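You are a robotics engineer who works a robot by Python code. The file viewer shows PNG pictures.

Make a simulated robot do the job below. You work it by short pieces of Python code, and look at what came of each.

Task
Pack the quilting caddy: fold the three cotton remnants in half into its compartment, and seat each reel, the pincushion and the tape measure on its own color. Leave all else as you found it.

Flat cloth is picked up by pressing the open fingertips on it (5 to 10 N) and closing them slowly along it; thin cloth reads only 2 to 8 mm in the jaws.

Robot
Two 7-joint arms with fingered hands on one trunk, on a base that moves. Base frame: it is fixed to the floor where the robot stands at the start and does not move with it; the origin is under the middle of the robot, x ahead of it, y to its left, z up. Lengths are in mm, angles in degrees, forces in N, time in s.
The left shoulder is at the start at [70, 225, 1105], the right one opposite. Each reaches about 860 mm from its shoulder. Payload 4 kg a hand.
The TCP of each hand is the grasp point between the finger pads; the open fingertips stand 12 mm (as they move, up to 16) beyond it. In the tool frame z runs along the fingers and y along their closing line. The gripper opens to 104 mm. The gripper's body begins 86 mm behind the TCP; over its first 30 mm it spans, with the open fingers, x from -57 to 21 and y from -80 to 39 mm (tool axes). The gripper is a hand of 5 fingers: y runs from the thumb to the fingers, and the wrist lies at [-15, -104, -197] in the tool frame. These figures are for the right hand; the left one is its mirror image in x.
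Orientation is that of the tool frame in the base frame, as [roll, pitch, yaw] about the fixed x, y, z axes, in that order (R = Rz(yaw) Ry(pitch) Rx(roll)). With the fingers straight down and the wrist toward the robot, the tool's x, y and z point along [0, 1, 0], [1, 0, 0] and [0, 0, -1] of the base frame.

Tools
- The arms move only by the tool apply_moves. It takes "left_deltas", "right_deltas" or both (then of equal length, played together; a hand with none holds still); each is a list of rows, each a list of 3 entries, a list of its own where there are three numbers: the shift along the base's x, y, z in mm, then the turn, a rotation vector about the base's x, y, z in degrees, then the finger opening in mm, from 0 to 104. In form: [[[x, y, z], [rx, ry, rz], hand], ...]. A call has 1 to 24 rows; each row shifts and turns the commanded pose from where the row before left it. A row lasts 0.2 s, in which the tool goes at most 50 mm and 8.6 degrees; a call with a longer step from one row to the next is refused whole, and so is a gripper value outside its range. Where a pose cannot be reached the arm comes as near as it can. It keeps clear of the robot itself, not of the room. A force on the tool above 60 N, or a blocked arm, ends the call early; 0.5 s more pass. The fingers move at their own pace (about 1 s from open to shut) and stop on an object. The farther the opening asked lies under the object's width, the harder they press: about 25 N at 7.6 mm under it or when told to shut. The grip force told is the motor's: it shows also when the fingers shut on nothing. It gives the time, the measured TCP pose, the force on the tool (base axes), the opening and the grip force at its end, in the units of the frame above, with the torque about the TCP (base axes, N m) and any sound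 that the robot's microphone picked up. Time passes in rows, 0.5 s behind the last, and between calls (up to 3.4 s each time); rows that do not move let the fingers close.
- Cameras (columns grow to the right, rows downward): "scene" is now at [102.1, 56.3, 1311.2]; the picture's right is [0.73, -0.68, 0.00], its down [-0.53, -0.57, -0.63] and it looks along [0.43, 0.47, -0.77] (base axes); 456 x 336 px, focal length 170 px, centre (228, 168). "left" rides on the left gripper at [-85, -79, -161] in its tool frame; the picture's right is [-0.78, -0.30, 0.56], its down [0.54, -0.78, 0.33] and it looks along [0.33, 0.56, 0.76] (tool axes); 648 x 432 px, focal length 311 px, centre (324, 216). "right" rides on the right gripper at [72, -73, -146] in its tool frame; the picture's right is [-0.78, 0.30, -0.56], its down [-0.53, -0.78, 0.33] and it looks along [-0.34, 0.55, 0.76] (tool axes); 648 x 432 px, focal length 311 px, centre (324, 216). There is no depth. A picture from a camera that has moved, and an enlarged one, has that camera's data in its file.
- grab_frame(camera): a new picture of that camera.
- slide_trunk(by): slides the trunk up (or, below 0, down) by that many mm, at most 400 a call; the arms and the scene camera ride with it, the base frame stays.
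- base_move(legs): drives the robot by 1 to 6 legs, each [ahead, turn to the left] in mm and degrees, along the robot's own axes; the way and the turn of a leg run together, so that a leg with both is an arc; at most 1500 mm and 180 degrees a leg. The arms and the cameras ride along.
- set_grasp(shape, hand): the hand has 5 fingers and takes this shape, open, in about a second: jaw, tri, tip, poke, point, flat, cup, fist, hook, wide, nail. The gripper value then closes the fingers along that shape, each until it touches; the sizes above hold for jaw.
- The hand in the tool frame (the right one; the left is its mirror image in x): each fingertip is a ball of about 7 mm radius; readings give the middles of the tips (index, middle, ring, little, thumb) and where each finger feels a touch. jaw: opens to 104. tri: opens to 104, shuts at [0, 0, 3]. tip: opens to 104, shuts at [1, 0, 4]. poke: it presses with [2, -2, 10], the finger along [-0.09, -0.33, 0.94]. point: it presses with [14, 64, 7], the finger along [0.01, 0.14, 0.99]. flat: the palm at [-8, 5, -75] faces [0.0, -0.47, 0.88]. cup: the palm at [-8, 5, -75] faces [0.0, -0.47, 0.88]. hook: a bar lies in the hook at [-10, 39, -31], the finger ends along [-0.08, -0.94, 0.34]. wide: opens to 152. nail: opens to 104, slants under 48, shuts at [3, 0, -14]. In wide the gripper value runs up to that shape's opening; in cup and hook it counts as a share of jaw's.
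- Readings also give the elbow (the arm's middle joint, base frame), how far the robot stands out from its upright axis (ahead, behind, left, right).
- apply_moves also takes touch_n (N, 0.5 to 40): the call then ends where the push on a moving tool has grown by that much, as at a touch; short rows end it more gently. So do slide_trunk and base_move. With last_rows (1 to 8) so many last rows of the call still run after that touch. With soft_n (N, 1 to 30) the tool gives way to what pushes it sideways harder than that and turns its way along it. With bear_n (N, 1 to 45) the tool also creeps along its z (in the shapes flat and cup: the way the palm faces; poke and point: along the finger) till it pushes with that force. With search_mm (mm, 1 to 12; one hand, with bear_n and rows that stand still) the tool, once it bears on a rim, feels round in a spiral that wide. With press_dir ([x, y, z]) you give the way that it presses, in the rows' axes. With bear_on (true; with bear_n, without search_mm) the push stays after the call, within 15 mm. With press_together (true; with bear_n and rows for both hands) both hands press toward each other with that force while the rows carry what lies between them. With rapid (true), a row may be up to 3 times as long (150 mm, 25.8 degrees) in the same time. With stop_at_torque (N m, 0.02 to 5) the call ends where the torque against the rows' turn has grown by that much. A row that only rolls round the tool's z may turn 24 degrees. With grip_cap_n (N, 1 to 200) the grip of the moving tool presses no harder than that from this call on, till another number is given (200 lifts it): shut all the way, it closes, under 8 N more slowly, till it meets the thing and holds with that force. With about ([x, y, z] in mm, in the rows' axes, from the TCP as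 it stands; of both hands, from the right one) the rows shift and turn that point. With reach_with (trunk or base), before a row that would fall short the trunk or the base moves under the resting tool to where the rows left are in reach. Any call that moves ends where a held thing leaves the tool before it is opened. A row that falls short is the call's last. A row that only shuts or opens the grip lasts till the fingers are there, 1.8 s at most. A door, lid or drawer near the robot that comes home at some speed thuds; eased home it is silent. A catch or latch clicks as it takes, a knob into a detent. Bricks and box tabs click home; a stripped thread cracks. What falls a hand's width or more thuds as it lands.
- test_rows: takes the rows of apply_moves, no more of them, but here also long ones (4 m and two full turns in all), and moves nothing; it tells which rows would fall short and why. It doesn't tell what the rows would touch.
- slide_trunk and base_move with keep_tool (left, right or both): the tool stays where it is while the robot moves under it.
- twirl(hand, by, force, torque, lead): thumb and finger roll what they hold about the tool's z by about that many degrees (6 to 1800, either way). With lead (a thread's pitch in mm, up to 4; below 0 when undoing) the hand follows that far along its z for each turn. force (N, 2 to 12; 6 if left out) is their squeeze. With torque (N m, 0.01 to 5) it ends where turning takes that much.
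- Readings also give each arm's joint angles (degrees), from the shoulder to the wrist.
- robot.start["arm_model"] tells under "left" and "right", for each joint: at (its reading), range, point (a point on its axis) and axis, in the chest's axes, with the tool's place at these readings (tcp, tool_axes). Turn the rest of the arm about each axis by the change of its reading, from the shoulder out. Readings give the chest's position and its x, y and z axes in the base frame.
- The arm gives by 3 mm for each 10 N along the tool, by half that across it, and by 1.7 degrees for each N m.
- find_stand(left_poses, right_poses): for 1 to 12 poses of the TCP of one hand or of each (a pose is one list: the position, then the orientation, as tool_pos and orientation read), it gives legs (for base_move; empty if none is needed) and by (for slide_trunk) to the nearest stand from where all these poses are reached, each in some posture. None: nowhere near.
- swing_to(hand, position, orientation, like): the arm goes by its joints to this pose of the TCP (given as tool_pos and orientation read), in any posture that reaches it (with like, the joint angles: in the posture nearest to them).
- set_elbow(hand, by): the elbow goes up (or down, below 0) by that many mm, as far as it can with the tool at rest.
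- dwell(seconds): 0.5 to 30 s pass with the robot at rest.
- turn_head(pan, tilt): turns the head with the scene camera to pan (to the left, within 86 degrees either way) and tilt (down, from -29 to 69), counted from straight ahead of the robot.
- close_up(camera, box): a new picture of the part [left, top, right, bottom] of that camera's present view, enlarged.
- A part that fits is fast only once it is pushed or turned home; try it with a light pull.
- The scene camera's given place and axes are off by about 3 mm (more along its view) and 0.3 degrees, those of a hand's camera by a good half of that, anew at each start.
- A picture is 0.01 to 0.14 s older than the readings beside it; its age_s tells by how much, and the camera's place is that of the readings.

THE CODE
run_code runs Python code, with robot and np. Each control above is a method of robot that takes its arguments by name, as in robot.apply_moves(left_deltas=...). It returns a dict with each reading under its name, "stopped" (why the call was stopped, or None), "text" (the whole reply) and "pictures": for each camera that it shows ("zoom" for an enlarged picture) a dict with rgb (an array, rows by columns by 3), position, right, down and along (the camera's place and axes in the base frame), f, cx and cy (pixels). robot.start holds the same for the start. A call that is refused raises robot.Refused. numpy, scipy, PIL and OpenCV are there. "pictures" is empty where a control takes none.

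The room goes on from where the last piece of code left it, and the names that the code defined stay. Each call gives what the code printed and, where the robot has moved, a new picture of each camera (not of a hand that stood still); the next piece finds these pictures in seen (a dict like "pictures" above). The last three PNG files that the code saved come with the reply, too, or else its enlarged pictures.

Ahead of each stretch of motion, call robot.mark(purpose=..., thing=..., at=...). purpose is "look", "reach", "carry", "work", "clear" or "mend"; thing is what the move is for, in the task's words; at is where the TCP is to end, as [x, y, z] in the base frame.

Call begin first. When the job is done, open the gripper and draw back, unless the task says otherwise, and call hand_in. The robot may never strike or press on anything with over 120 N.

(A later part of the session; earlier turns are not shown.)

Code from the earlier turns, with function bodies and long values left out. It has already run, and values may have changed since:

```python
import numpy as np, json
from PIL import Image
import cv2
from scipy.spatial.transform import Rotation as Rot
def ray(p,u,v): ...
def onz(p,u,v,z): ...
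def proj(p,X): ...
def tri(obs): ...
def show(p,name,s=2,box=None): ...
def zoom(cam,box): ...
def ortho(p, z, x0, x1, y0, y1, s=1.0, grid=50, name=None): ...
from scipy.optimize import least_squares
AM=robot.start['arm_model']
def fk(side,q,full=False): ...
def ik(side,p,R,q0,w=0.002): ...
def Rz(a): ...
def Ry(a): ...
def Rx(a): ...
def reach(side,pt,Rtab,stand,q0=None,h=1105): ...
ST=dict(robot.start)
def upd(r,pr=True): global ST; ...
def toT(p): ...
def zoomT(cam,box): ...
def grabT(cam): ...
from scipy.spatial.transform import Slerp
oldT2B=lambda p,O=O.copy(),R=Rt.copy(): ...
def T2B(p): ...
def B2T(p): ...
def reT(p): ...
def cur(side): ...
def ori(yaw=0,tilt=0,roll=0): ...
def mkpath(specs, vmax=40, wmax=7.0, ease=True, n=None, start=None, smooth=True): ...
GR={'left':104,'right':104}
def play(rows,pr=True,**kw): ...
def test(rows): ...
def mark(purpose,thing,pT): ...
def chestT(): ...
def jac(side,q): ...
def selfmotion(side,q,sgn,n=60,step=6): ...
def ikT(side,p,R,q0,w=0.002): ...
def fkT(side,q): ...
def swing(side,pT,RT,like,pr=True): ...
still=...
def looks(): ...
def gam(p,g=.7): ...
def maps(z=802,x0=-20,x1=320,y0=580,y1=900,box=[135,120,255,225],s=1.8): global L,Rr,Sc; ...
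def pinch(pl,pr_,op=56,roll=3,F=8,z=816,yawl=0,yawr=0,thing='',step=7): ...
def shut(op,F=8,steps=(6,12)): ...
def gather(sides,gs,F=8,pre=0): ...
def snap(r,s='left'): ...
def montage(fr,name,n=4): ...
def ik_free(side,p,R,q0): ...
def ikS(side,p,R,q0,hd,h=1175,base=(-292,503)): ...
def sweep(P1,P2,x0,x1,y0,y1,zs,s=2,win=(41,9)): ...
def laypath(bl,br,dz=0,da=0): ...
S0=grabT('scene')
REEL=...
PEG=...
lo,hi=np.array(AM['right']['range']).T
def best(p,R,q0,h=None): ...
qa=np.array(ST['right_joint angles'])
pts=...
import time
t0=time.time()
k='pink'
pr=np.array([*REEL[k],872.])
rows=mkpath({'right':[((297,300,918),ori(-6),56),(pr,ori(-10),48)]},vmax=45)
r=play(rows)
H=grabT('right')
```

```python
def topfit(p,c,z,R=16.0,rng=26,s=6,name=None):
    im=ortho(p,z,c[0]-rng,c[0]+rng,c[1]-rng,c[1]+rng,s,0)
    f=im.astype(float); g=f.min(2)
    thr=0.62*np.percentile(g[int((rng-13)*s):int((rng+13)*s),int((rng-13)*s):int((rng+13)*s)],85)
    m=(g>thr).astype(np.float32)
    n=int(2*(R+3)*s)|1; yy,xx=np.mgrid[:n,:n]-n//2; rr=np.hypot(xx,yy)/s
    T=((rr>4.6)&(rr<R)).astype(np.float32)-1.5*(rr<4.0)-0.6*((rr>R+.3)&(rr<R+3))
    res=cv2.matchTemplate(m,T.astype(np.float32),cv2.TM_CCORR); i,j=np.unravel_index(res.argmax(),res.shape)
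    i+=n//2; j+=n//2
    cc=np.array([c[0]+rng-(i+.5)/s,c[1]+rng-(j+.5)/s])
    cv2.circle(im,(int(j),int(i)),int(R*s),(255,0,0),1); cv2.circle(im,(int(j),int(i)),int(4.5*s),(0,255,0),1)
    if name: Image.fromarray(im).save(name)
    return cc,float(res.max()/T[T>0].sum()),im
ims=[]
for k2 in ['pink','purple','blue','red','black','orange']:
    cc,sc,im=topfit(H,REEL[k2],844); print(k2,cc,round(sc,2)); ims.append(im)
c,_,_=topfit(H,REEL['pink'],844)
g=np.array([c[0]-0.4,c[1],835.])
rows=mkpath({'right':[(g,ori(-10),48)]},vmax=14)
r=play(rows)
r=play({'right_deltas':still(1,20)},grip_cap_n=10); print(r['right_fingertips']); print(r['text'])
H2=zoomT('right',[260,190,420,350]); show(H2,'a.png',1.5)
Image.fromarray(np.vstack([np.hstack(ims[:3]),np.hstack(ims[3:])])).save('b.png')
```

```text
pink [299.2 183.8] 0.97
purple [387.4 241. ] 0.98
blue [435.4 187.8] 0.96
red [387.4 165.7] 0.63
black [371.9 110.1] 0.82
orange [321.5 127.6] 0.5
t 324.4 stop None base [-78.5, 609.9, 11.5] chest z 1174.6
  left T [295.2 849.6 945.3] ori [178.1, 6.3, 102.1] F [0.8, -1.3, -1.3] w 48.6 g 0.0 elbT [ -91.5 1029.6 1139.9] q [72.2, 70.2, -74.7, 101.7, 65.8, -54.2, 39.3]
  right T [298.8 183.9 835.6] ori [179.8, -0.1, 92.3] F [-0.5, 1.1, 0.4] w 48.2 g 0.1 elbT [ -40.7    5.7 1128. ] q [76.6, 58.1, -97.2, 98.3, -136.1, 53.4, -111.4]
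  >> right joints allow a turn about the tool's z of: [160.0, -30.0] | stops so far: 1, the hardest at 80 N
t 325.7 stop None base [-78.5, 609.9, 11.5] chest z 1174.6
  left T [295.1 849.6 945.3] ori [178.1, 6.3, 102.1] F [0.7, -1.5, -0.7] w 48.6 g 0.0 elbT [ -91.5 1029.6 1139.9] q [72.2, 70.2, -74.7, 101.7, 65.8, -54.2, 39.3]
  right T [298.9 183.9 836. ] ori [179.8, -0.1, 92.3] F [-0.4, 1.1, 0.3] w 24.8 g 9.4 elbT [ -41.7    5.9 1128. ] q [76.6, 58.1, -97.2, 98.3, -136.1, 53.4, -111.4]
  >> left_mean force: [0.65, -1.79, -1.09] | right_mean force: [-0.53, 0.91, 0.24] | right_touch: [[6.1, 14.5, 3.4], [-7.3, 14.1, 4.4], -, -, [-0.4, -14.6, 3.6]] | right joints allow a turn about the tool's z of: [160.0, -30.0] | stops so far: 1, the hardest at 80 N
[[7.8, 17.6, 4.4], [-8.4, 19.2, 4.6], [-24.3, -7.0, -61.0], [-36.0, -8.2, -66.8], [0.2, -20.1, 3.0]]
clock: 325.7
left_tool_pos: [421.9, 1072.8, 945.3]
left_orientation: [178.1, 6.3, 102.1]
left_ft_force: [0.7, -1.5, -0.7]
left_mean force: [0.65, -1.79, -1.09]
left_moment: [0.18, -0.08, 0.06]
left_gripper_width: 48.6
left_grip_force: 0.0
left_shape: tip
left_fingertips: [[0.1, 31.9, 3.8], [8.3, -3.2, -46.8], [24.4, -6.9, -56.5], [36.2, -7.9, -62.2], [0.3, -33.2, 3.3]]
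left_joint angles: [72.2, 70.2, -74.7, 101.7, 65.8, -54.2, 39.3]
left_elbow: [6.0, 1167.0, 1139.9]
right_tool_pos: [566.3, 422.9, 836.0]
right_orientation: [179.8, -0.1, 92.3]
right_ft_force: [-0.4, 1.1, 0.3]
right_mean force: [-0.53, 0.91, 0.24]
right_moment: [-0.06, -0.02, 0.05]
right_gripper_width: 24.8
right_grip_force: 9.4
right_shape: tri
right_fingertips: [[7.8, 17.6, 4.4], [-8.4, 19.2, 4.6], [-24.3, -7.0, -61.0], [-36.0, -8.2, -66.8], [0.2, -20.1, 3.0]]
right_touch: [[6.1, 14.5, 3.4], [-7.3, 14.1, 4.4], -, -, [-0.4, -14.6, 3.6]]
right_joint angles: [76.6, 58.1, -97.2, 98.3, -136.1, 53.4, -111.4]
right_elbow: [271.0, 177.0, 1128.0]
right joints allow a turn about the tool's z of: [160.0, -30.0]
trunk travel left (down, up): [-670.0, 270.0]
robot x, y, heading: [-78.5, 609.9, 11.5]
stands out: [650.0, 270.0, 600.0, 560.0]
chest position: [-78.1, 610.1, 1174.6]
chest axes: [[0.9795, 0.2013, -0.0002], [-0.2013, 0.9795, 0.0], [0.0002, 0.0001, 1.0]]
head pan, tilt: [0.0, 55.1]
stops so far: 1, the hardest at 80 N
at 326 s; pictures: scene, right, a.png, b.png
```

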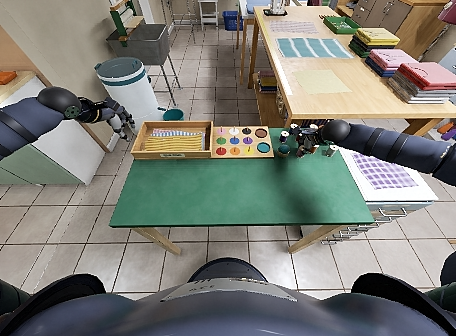

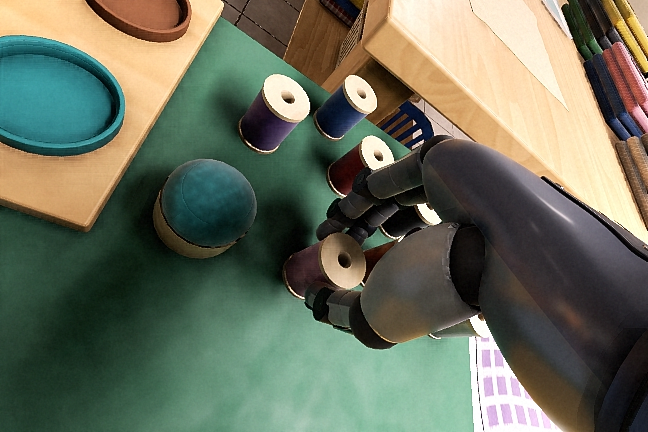

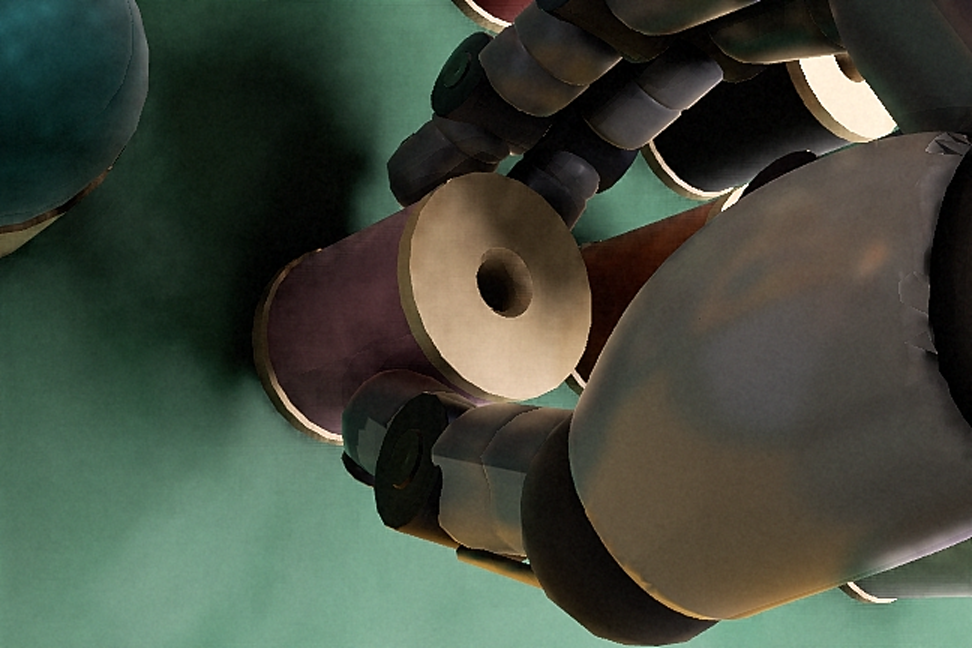

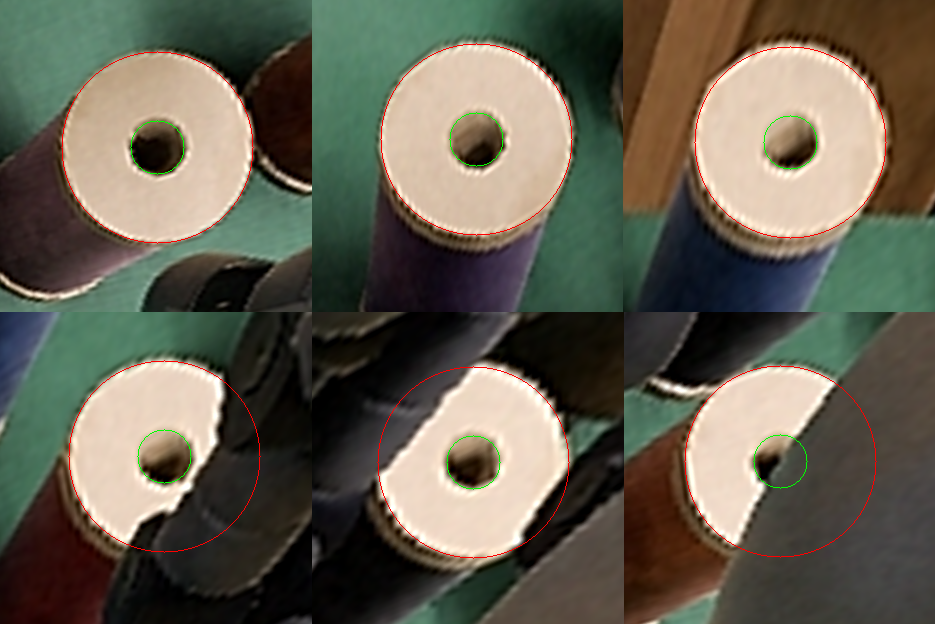

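```python
def circ(c,R,n=60):
    t=np.linspace(0,2*np.pi,n); return np.c_[c[0]+R*np.cos(t),c[1]+R*np.sin(t),np.full(n,c[2])]
def overlay(p,curves,name=None,s=1.5):
    im=cv2.resize(np.ascontiguousarray(gam(p['rgb'],.75)),None,fx=s,fy=s,interpolation=cv2.INTER_CUBIC)
    for X,col in curves:
        uv=proj(p,np.array(X,float))*s-.5
        cv2.polylines(im,[np.round(uv*16).astype(np.int32)],False,col,1,cv2.LINE_AA,4)
    if name: Image.fromarray(im).save(name)
    return im
def held(dz,peg=None,off=(0,0),box=[240,190,400,350],name='a.png'):
    # dz: TCP height over the reel's foot
    p,R=cur('right'); Z=zoomT('right',box)
    ztop=p[2]-dz+44
    c,sc,_=topfit(Z,p[:2],ztop,rng=23)
    cv=[(circ([*c,ztop],16),(255,0,0)),(circ([*c,ztop-44],16),(0,255,0))]
    if peg is not None:
        cv+=[(np.array([[*peg,810],[*peg,842]]),(0,255,255)),(circ([*peg,810],23),(0,255,255))]
    overlay(Z,cv,name)
    print('tcp',p,'top centre',c,'score',round(sc,2),'off',c-p[:2], '' if peg is None else ('to peg',np.array(peg)-c))
    return c,Z
c0,Z0=held(36,name='b.png')
k='pink'; p,_=cur('right'); pg=np.array(PEG[k]); y=5
mark('carry','pink reel',[*pg,846])
mid=p[:2]+(pg-p[:2])*np.array([.12,.12]); mid2=p[:2]+(pg-p[:2])*.9
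rows=mkpath({'right':[((p[0],p[1],872),None,None),((*mid,908),ori(-8),None),((*mid2,910),ori(y),None),((*pg,885),ori(y),None)]},vmax=40)
t=test(rows); print(len(rows['right_deltas']),t[:200])
if t.startswith('every'):
    r=play(rows); c,Z=held(36,pg)
```

```text
tcp [298.9 183.9 836. ] top centre [299.2 182.1] score 0.49 off [ 0.2 -1.8] 
13 every row is in reach
right fingertips at the last pose, as now bent (base frame): [[644.0, 799.0, 881.0], [650.0, 783.0, 881.0], [630.0, 761.0, 946.0], [633.0, 750.0, 952.0], [610.0, 780.0, 882.0]]
t 328.8 stop None base [-78.5, 609.9, 11.5] chest z 1174.8
  left T [295.2 849.8 945.3] ori [178.1, 6.3, 102.1] F [-1.2, 0.4, -1.8] w 48.6 g 0.1 elbT [ -91.5 1029.6 1139.9] q [72.2, 70.2, -74.7, 101.7, 65.7, -54.2, 39.4]
  right T [437.6 525.8 884.5] ori [-179.8, -0.1, 106.6] F [-0.2, 0.0, 0.5] w 23.0 g 10.3 elbT [ 102.   301.3 1127. ] q [81.9, -1.3, -93.6, 43.3, -121.0, 55.3, -129.2]
  >> right_touch: [[5.8, 14.5, 3.6], [-7.9, 14.1, 3.6], -, -, [-2.1, -14.2, 2.8]] | right joints allow a turn about the tool's z of: [30.0, -20.0] | stops so far: 1, the hardest at 80 N
tcp [437.6 525.8 884.5] top centre [438.8 524.4] score 0.77 off [ 1.2 -1.4] ('to peg', array([-1.3,  1.6]))
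at 329 s; pictures: scene, right, b.png, a.png
```

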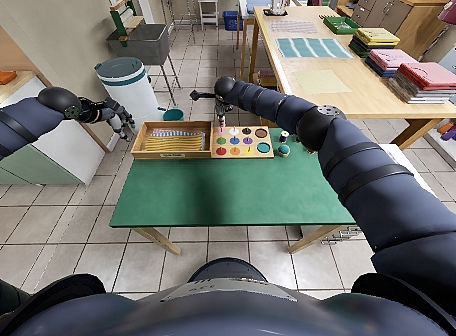

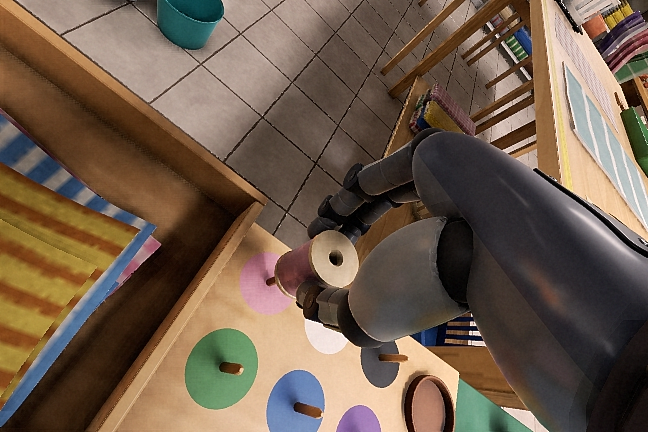

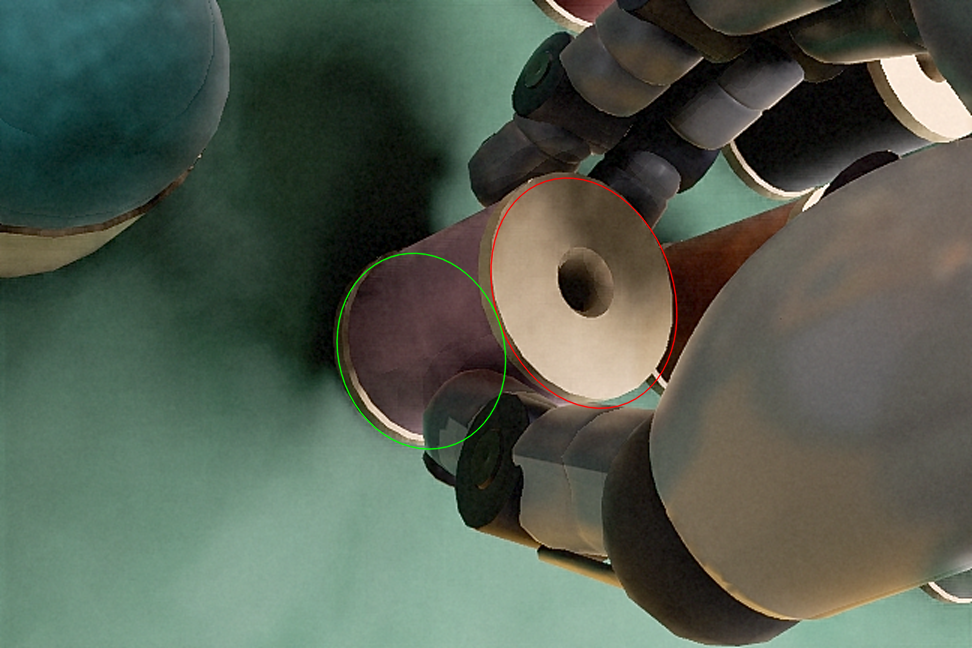

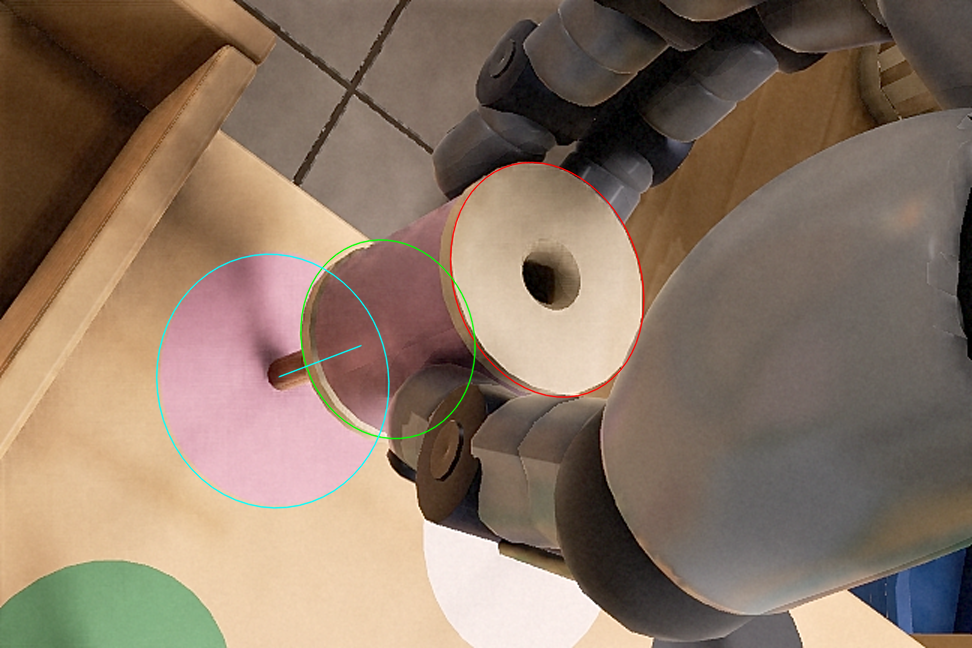

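```python
p,R=cur('right')
for nm,Zx in (('now',Z),):
    print(nm,R.T@(Zx['position']-p),np.round(R.T@Zx['along'],3).tolist(),Zx['f'],Zx['cx'],Zx['cy'])
pp=np.array([298.9,183.9,836.]); RR=ori(-10)
print('then',RR.T@(Z0['position']-pp),np.round(RR.T@Z0['along'],3).tolist(),Z0['f'],Z0['cx'],Z0['cy'])
print(ST['right_fingertips'])
Sz=zoomT('scene',[205,112,245,142])
overlay(Sz,[(circ([*c,p[2]+8],16),(255,0,0)),(circ([*c,p[2]-36],16),(0,255,0)),(np.array([[*pg,810],[*pg,842]]),(0,255,255))],'a.png',2)
Hn=grabT('right'); show(Hn,'b.png',1.5)
```

```text
now [  73.3  -76.5 -140.7] [-0.338, 0.553, 0.762] 838.6 334.8 70.2
then [  78.8  -79.2 -141.4] [-0.334, 0.555, 0.762] 838.6 334.8 70.2
[[7.8, 17.6, 4.4], [-8.4, 19.2, 4.6], [-24.9, -3.5, -65.5], [-37.3, -5.8, -70.6], [0.2, -20.1, 3.0]]
at 329 s; pictures: a.png, b.png
```

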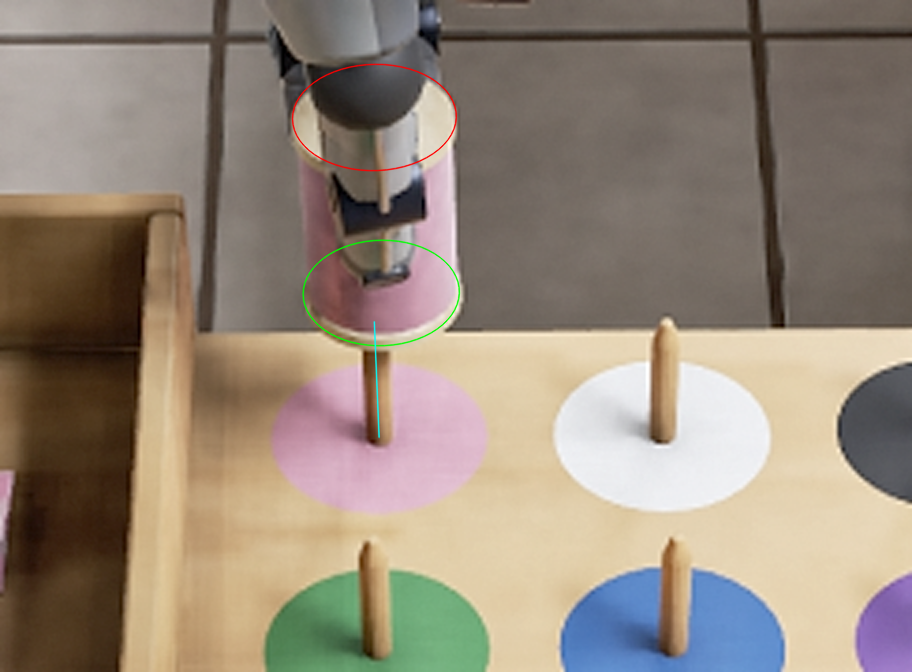

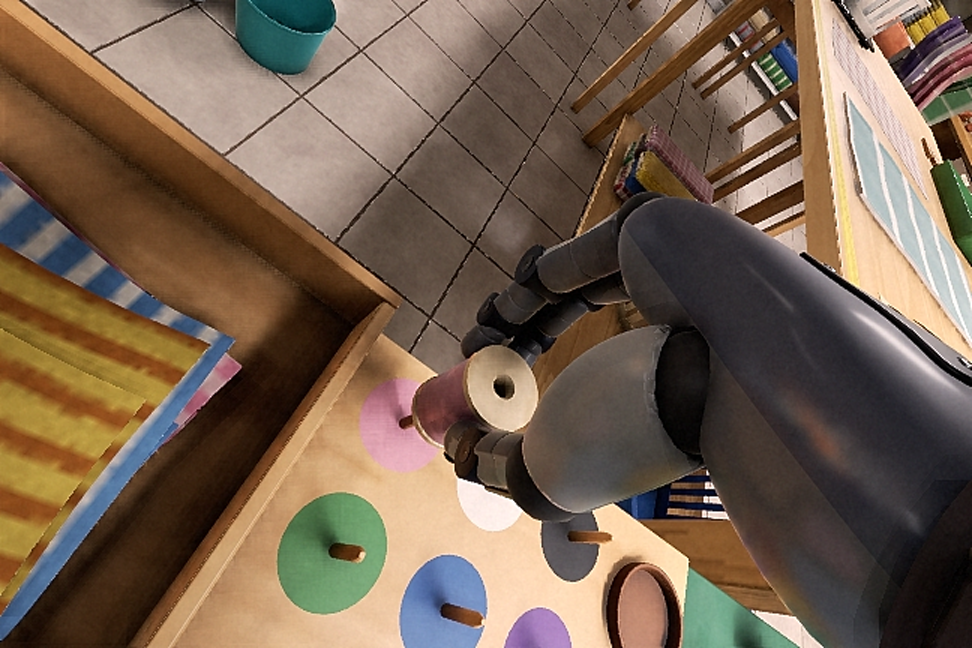

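```python
p,R=cur('right'); d=pg-c
tgt=np.array([p[0]+d[0],p[1]+d[1]])
rows=mkpath({'right':[((*tgt,880),ori(5),None),((*tgt,845.3),ori(5),None)]},vmax=5,ease=False,smooth=False)
r=play(rows,touch_n=6); print(r['right_fingertips'])
c,Z=held(36,pg)
```

```text
t 330.8 stop None base [-78.5, 609.9, 11.5] chest z 1174.9
  left T [294.4 849.7 945.9] ori [178.1, 6.3, 102.1] F [0.0, 0.5, -0.8] w 48.6 g 0.0 elbT [ -91.5 1029.6 1139.9] q [72.2, 70.2, -74.7, 101.7, 65.7, -54.2, 39.3]
  right T [435.9 527.3 847.1] ori [180.0, 0.4, 107.5] F [-0.5, 0.5, 1.1] w 23.0 g 9.7 elbT [  98.2  312.3 1108. ] q [78.5, -3.2, -95.1, 39.3, -122.2, 51.4, -130.1]
  >> right_touch: [[6.1, 12.8, 4.3], [-8.6, 14.5, 4.1], -, -, [-1.6, -14.7, 3.0]] | right joints allow a turn about the tool's z of: [30.0, -20.0] | stops so far: 1, the hardest at 80 N
[[7.8, 17.6, 4.4], [-8.4, 19.2, 4.6], [-24.9, -3.5, -65.5], [-37.3, -5.8, -70.6], [0.2, -20.1, 3.0]]
tcp [435.9 527.3 847.1] top centre [436.8 525.2] score 0.8 off [ 0.9 -2.1] ('to peg', array([0.7, 0.8]))
at 331 s; pictures: scene, right, a.png
```

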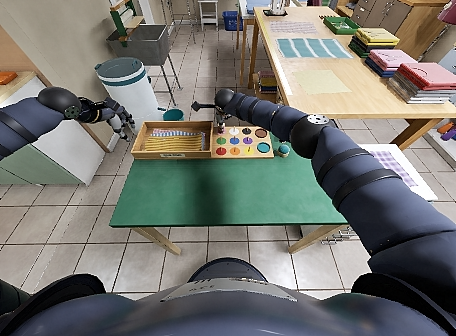

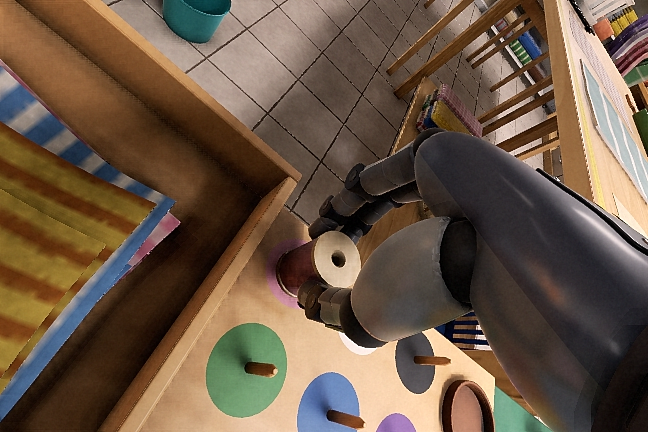

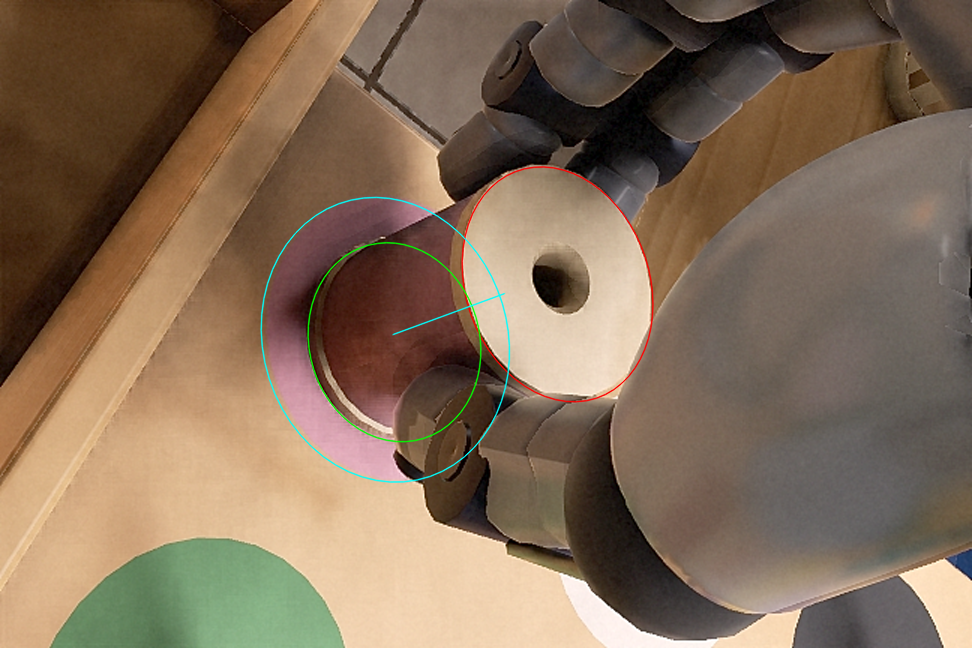

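```python
REEL.update({'purple':(386,241.7),'blue':(434.3,188.8),'red':(386.5,166.4),'black':(371.5,110.5),'orange':(321,127.8),'yellow':(365.8,42.2),'white':(302.7,53.7),'green':(430.5,99.5)})
def release(thing,g=46):
    p,R=cur('right'); mark('clear',thing,[p[0],p[1],885])
    return play({'right_deltas':still(1,g)},pr=False)
def fetch(k,yaw,g=47,z=835.,xy=None,thing=None,zc=898,zh=868):
    p,R=cur('right'); t=np.array(REEL[k] if xy is None else xy,float); Rg=ori(yaw)
    S=Slerp([0,1],Rot.from_matrix([R,Rg]))
    m1=p[:2]+(t-p[:2])*.12; m2=p[:2]+(t-p[:2])*.88
    rows=mkpath({'right':[((p[0],p[1],max(p[2],876)),None,None),((*m1,zc),S(.1).as_matrix(),g),((*m2,zc-6),S(.92).as_matrix(),g),((*t,zh),Rg,g),((*t,z),Rg,g)]},vmax=36,wmax=6.5)
    tt=test(rows)
    if not tt.startswith('every'): print(tt); return None
    mark('reach',thing or k+' reel',[*t,z])
    r=play(rows,pr=False); p,_=cur('right'); print('at',p,'F',r['right_ft_force'],'w',r['right_gripper_width'],'touch',r.get('right_touch'),'stop',r['stopped'],'q',r['right_joint angles'])
    return r
def pre(k,name='b.png'):
    p,R=cur('right'); Z=zoomT('right',[240,190,400,350]); c,sc,_=topfit(Z,p[:2],844,rng=25)
    overlay(Z,[(circ([*c,844],16),(255,0,0)),(circ([*c,800],16),(0,255,0))],name)
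    o=R.T@np.r_[c-p[:2],0]; print('reel',c,'score',round(sc,2),'tool off',o[:2]); return c,sc,o
def grip(w=20,cap=10):
    r=play({'right_deltas':still(1,w)},pr=False,grip_cap_n=cap); print('grip w',r['right_gripper_width'],'g',r['right_grip_force'],'touch',r.get('right_touch'),'F',r['right_ft_force'],'stop',r['stopped']); return r
r=release('pink reel'); print(r['right_gripper_width'],r.get('right_touch'))
r=fetch('white',-40)
if r: c,sc,o=pre('white')
Sz=zoomT('scene',[200,115,280,165]); show(Sz,'a.png',2)
```

```text
>> left_mean force: [0.15, 0.55, -0.98] | right_mean force: [-1.02, 0.38, 0.1] | right joints allow a turn about the tool's z of: [30.0, -20.0] | stops so far: 1, the hardest at 80 N
45.4 None
  >> right joints allow a turn about the tool's z of: [100.0, -40.0] | stops so far: 1, the hardest at 80 N
at [302.8  53.5 834.4] F [0.5, 0.9, -1.3] w 46.1 touch None stop None q [77.9, 61.6, -98.4, 87.8, -134.6, 60.8, -96.4]
reel [297.1  47.6] score 0.49 tool off [-8.2 -0.6]
at 336 s; pictures: scene, right, b.png, a.png
```

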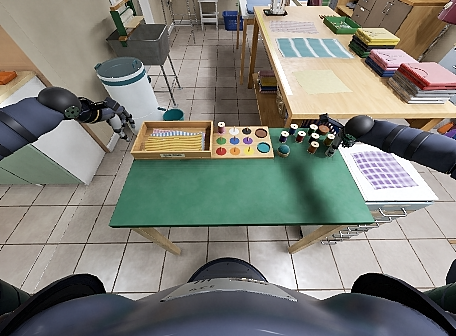

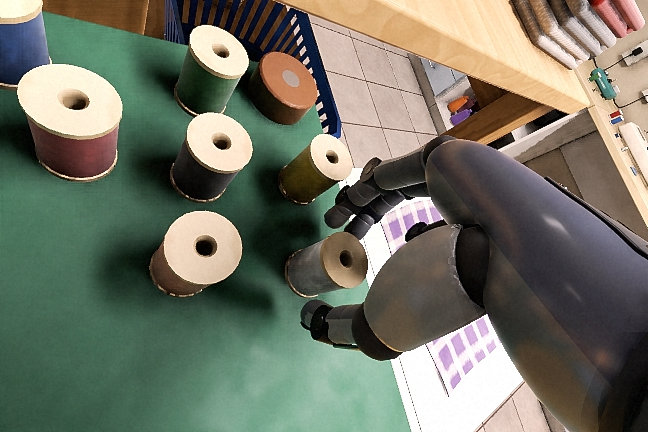

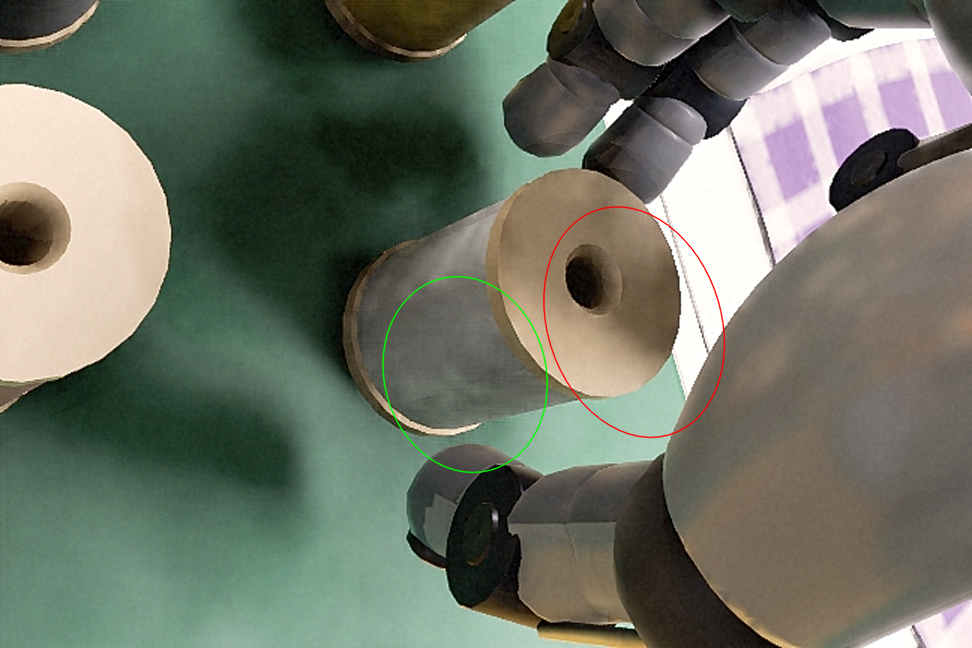

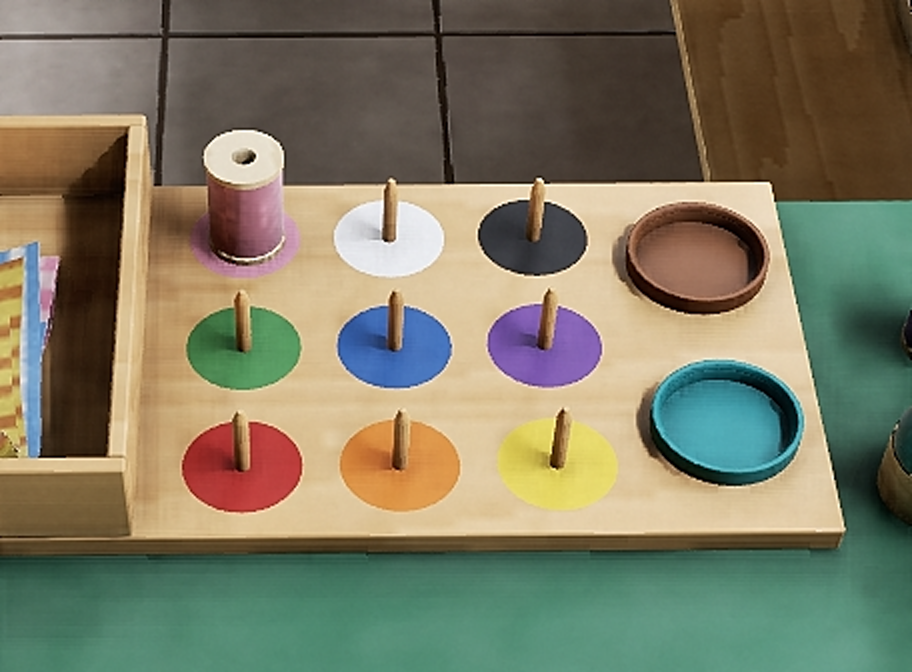

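```python
def topfit(p,c,z,R=16.0,rng=26,s=6,name=None,rh=4.5):
    im=ortho(p,z,c[0]-rng,c[0]+rng,c[1]-rng,c[1]+rng,s,0)
    g=cv2.GaussianBlur(np.log(im.astype(np.float32).mean(2)+20),(0,0),1.2)
    gx=cv2.Sobel(g,cv2.CV_32F,1,0)/8; gy=cv2.Sobel(g,cv2.CV_32F,0,1)/8
    mag=np.hypot(gx,gy)+1e-6; k=np.minimum(mag,0.03)/mag/0.03; gx*=k; gy*=k
    n=int(2*(R+1.5)*s)|1; yy,xx=np.mgrid[:n,:n]-n//2; rr=np.hypot(xx,yy)+1e-6
    wo=np.exp(-.5*((rr/s-R)/.3)**2); wo/=wo.sum()
    if rh: wi=np.exp(-.5*((rr/s-rh)/.3)**2); wi/=wi.sum()
    else: wi=0
    W=(wi-wo)/(2 if rh else 1)
    res=cv2.matchTemplate(gx,(W*xx/rr).astype(np.float32),cv2.TM_CCORR)+cv2.matchTemplate(gy,(W*yy/rr).astype(np.float32),cv2.TM_CCORR)
    i,j=np.unravel_index(res.argmax(),res.shape); i+=n//2; j+=n//2
    cc=np.array([c[0]+rng-(i+.5)/s,c[1]+rng-(j+.5)/s])
    cv2.circle(im,(int(j),int(i)),int(R*s),(255,0,0),1)
    if rh: cv2.circle(im,(int(j),int(i)),int(rh*s),(0,255,0),1)
    if name: Image.fromarray(im).save(name)
    return cc,float(res.max()),im
c,sc,o=pre('white')
HW=grabT('right'); HWz=zoomT('right',[150,10,370,220])
ims=[]
for k2 in ['green','yellow','black','red','orange','white']:
    cc,s2,im=topfit(HWz if k2 in('green','yellow','black') else HW,REEL[k2],844); print(k2,cc,round(s2,2),cc-REEL[k2]); ims.append(im)
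Image.fromarray(np.vstack([np.hstack(ims[:3]),np.hstack(ims[3:])])).save('a.png'); show(HWz,'c.png',1.5)
if sc>.4 and np.abs(o[:2]).max()<3.5: r=grip()
```

```text
reel [304.3  53.9] score 0.41 tool off [1.2 0.8]
green [430.4  97.9] 0.73 [-0.1 -1.6]
yellow [366.9  41. ] 0.67 [ 1.1 -1.2]
black [373.4 109.1] 0.79 [ 1.9 -1.4]
red [388.4 164.7] 0.76 [ 1.9 -1.8]
orange [322.4 126.2] 0.85 [ 1.4 -1.6]
white [304.1  53.5] 0.45 [ 1.4 -0.2]
  >> left_mean force: [0.85, -0.54, -0.36] | right_mean force: [0.92, 0.53, -2.23] | right_touch: [[8.0, 15.4, 3.4], [-5.8, 14.8, 2.6], -, -, [1.1, -13.8, 2.0]] | right joints allow a turn about the tool's z of: [100.0, -40.0] | stops so far: 1, the hardest at 80 N
grip w 27.7 g 10.0 touch [[8.0, 15.4, 3.4], [-5.8, 14.8, 2.6], None, None, [1.1, -13.8, 2.0]] F [0.8, 0.0, -2.6] stop None
at 337 s; pictures: scene, right, b.png, a.png, c.png
```

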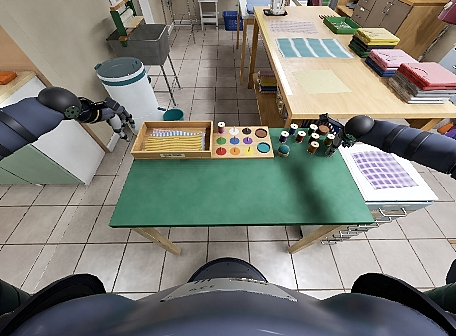

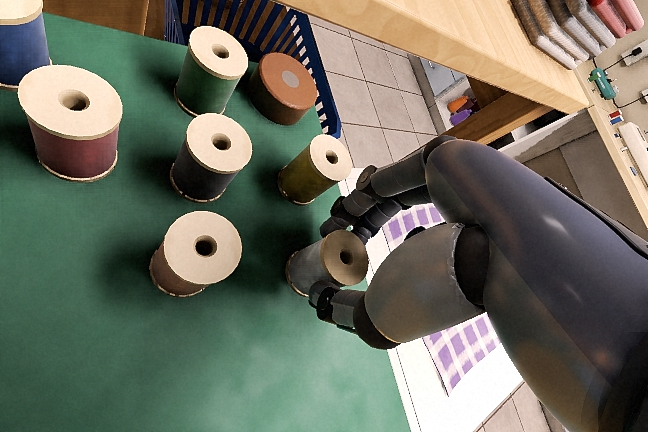

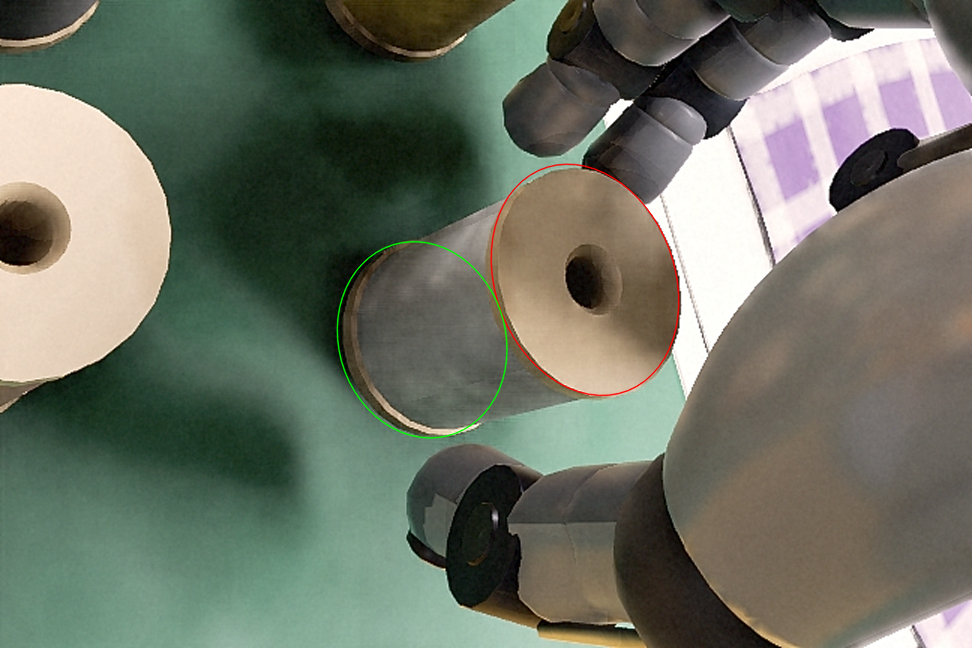

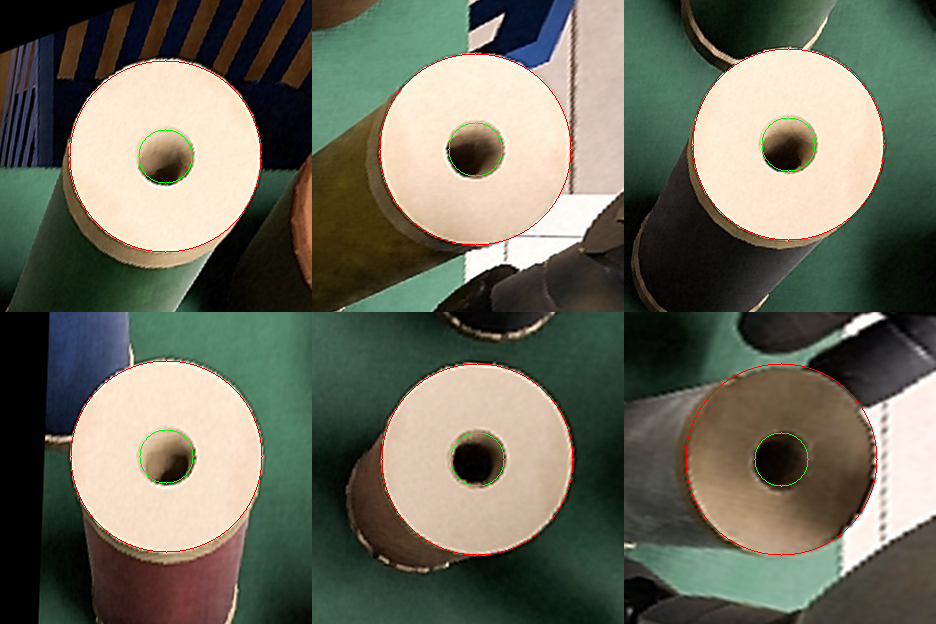

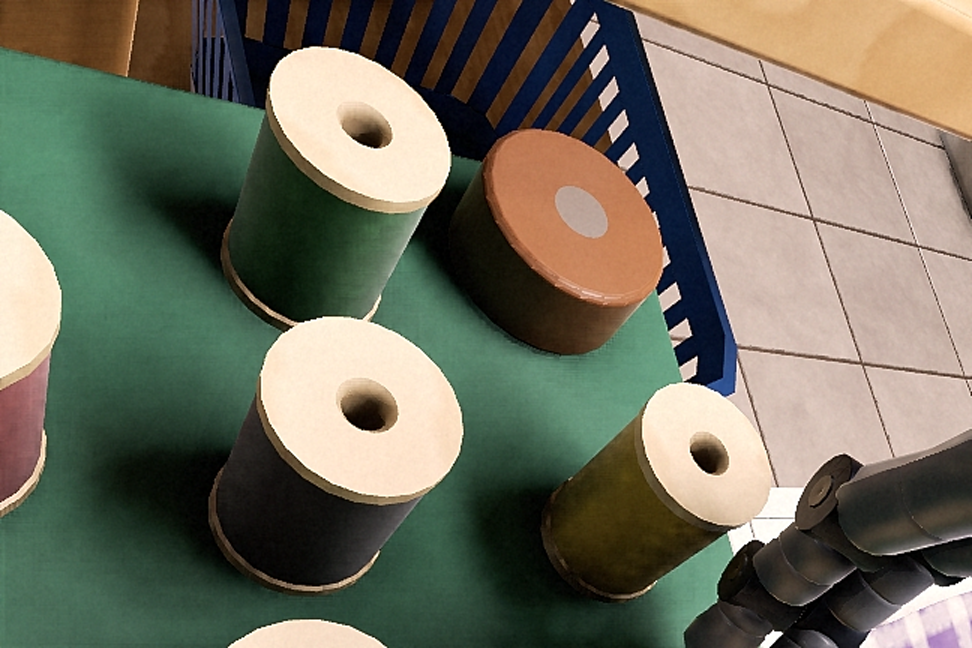

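```python
REEL.update({'green':(430.2,98.6),'yellow':(366.4,41.5),'black':(372.4,109.9),'red':(387.3,165.7),'orange':(321.7,127.1)})
def carry(k,yaw,zc=908):
    global DZ
    p,R=cur('right'); DZ=p[2]-800; pg=np.array(PEG[k],float); Rg=ori(yaw)
    c,sc,_=topfit(zoomT('right',[240,190,400,350]),p[:2],844,rng=23)
    o=R.T@np.r_[c-p[:2],0] if sc>.3 else np.zeros(3)
    t=pg-(Rg@o)[:2]
    S=Slerp([0,1],Rot.from_matrix([R,Rg]))
    m1=p[:2]+(t-p[:2])*.1; m2=p[:2]+(t-p[:2])*.92
    rows=mkpath({'right':[((p[0],p[1],884),None,None),((*m1,zc),S(.08).as_matrix(),None),((*m2,zc),S(.95).as_matrix(),None),((*t,848+DZ),Rg,None)]},vmax=38,wmax=6.5)
    tt=test(rows)
    if not tt.startswith('every'): print(tt); return None
    mark('carry',k+' reel',[*t,810+DZ])
    r=play(rows,pr=False); print('in-hand',o[:2],'F',r['right_ft_force'],'w',r['right_gripper_width'],'touch',r.get('right_touch'),'stop',r['stopped'],'q',r['right_joint angles'])
    c,Z=held(DZ,pg)
    p,_=cur('right')
    u,v=proj(S0,np.array([[*pg,850.]]))[0]
    Sz=zoomT('scene',[int(u-20),int(v-16),int(u+20),int(v+14)])
    overlay(Sz,[(circ([*c,p[2]-DZ+44],16),(255,0,0)),(circ([*c,p[2]-DZ],16),(0,255,0)),(np.array([[*pg,810],[*pg,842]]),(0,255,255))],'b.png',1.5)
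    return c
def seat(k,c,yaw):
    p,R=cur('right'); pg=np.array(PEG[k],float); d=pg-c; t=p[:2]+d
    rows=mkpath({'right':[((*t,844+DZ),ori(yaw),None),((*t,809+DZ),ori(yaw),None)]},vmax=5,ease=False,smooth=False)
    r=play(rows,pr=False,touch_n=6); p,_=cur('right')
    print('seat: foot z',round(p[2]-DZ,1),'F',r['right_ft_force'],'stop',r['stopped'])
    c,Z=held(DZ,pg,name='c.png')
    return (p[2]-DZ<812.5) and np.linalg.norm(c-pg)<3
c=carry('white',-8)
```

```text
>> right_touch: [[6.7, 15.4, 3.3], [-5.0, 15.5, 2.4], -, -, [1.1, -14.1, 1.9]] | right joints allow a turn about the tool's z of: [40.0, -40.0] | stops so far: 1, the hardest at 80 N
in-hand [0.7 2.5] F [0.6, 0.0, -1.6] w 27.0 touch [[6.7, 15.4, 3.3], [-5.0, 15.5, 2.4], None, None, [1.1, -14.1, 1.9]] stop None q [82.4, 6.3, -94.9, 53.0, -126.8, 61.9, -114.0]
tcp [434.2 466.3 882.6] top centre [436.2 465.8] score 0.68 off [ 1.9 -0.4] ('to peg', array([1.3, 0.2]))
at 341 s; pictures: scene, right, a.png, b.png
```

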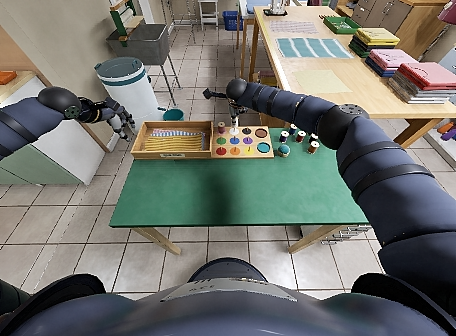

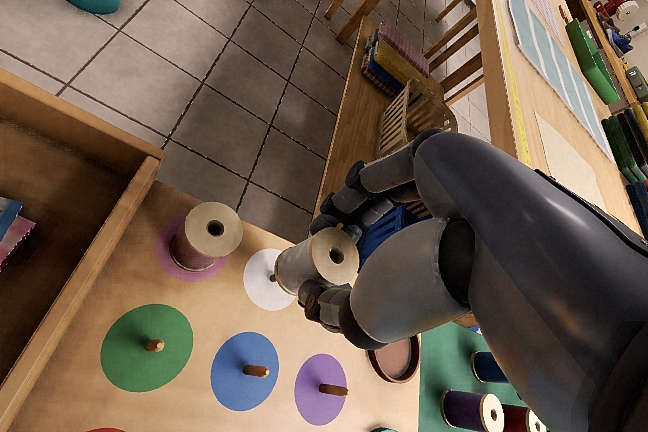

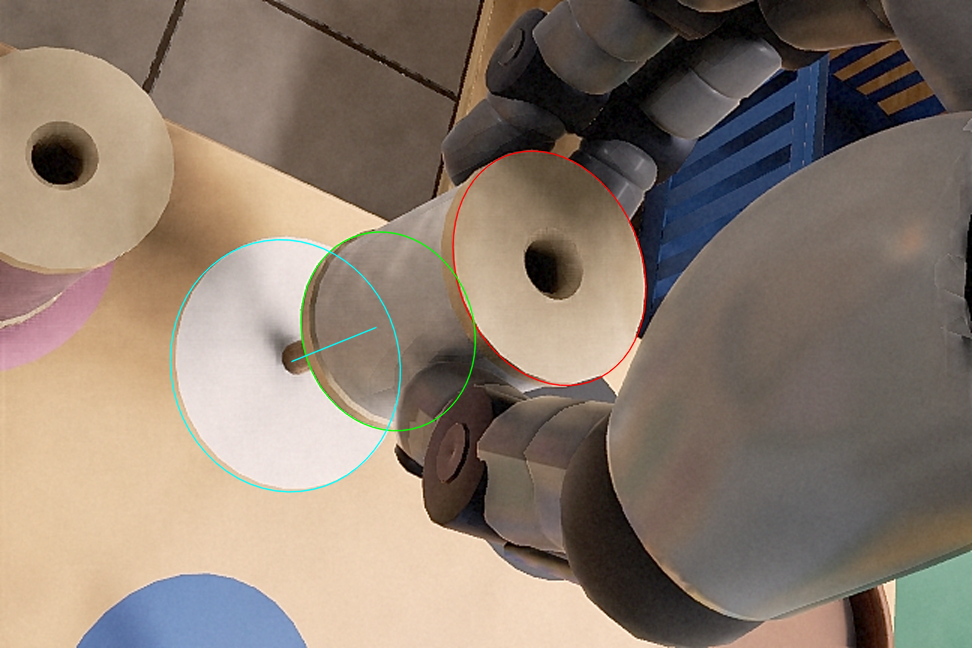

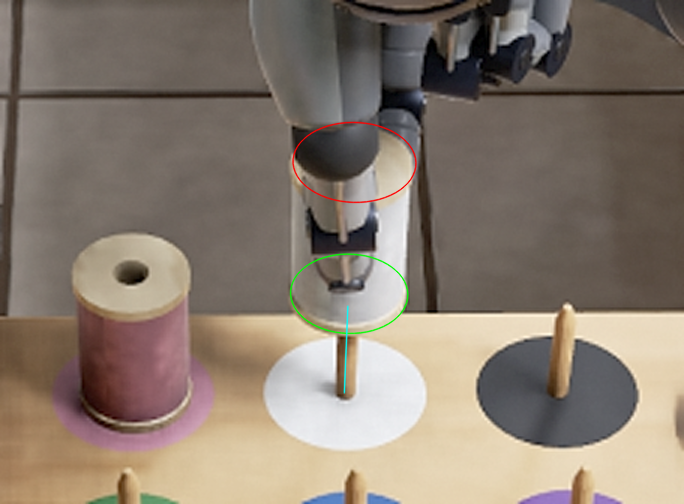

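```python
ok=seat('white',c,-8); print(ok)
if ok:
    release('white reel')
    r=fetch('black',-53,g=45)
    if r:
        c,sc,o=pre('black')
        if sc>.35 and np.abs(o[:2]).max()<3.5 and not r['stopped']: r=grip()
```

```text
>> right_touch: [[7.2, 14.9, 2.7], [-5.7, 14.9, 2.4], -, -, [1.6, -14.2, 2.1]] | right joints allow a turn about the tool's z of: [30.0, -30.0] | stops so far: 1, the hardest at 80 N
seat: foot z 810.5 F [-0.1, 0.2, 2.6] stop None
tcp [436.2 466.4 845.5] top centre [438.1 465.9] score 0.64 off [ 1.9 -0.4] ('to peg', array([-0.6,  0.1]))
True
  >> left_mean force: [0.97, -0.03, -1.61] | right_mean force: [0.05, -0.14, 1.81] | right joints allow a turn about the tool's z of: [30.0, -30.0] | stops so far: 1, the hardest at 80 N
  >> right joints allow a turn about the tool's z of: [50.0, -60.0] | stops so far: 1, the hardest at 80 N
at [372.3 109.6 834.5] F [-1.1, 0.2, -0.9] w 46.1 touch None stop None q [79.0, 42.8, -97.6, 69.7, -131.1, 70.4, -87.4]
reel [373.7 110.7] score 0.54 tool off [ 1.8 -0. ]
  >> left_mean force: [-0.44, 0.1, -2.04] | right_mean force: [-0.87, 0.11, -1.79] | right_touch: [[4.7, 14.4, 3.2], [-7.6, 15.1, 2.5], -, -, [-1.3, -13.8, 3.4]] | right joints allow a turn about the tool's z of: [50.0, -60.0] | stops so far: 1, the hardest at 80 N
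grip w 27.7 g 7.7 touch [[4.7, 14.4, 3.2], [-7.6, 15.1, 2.5], None, None, [-1.3, -13.8, 3.4]] F [-0.9, 0.0, -2.1] stop None
at 349 s; pictures: scene, right, c.png, b.png
```

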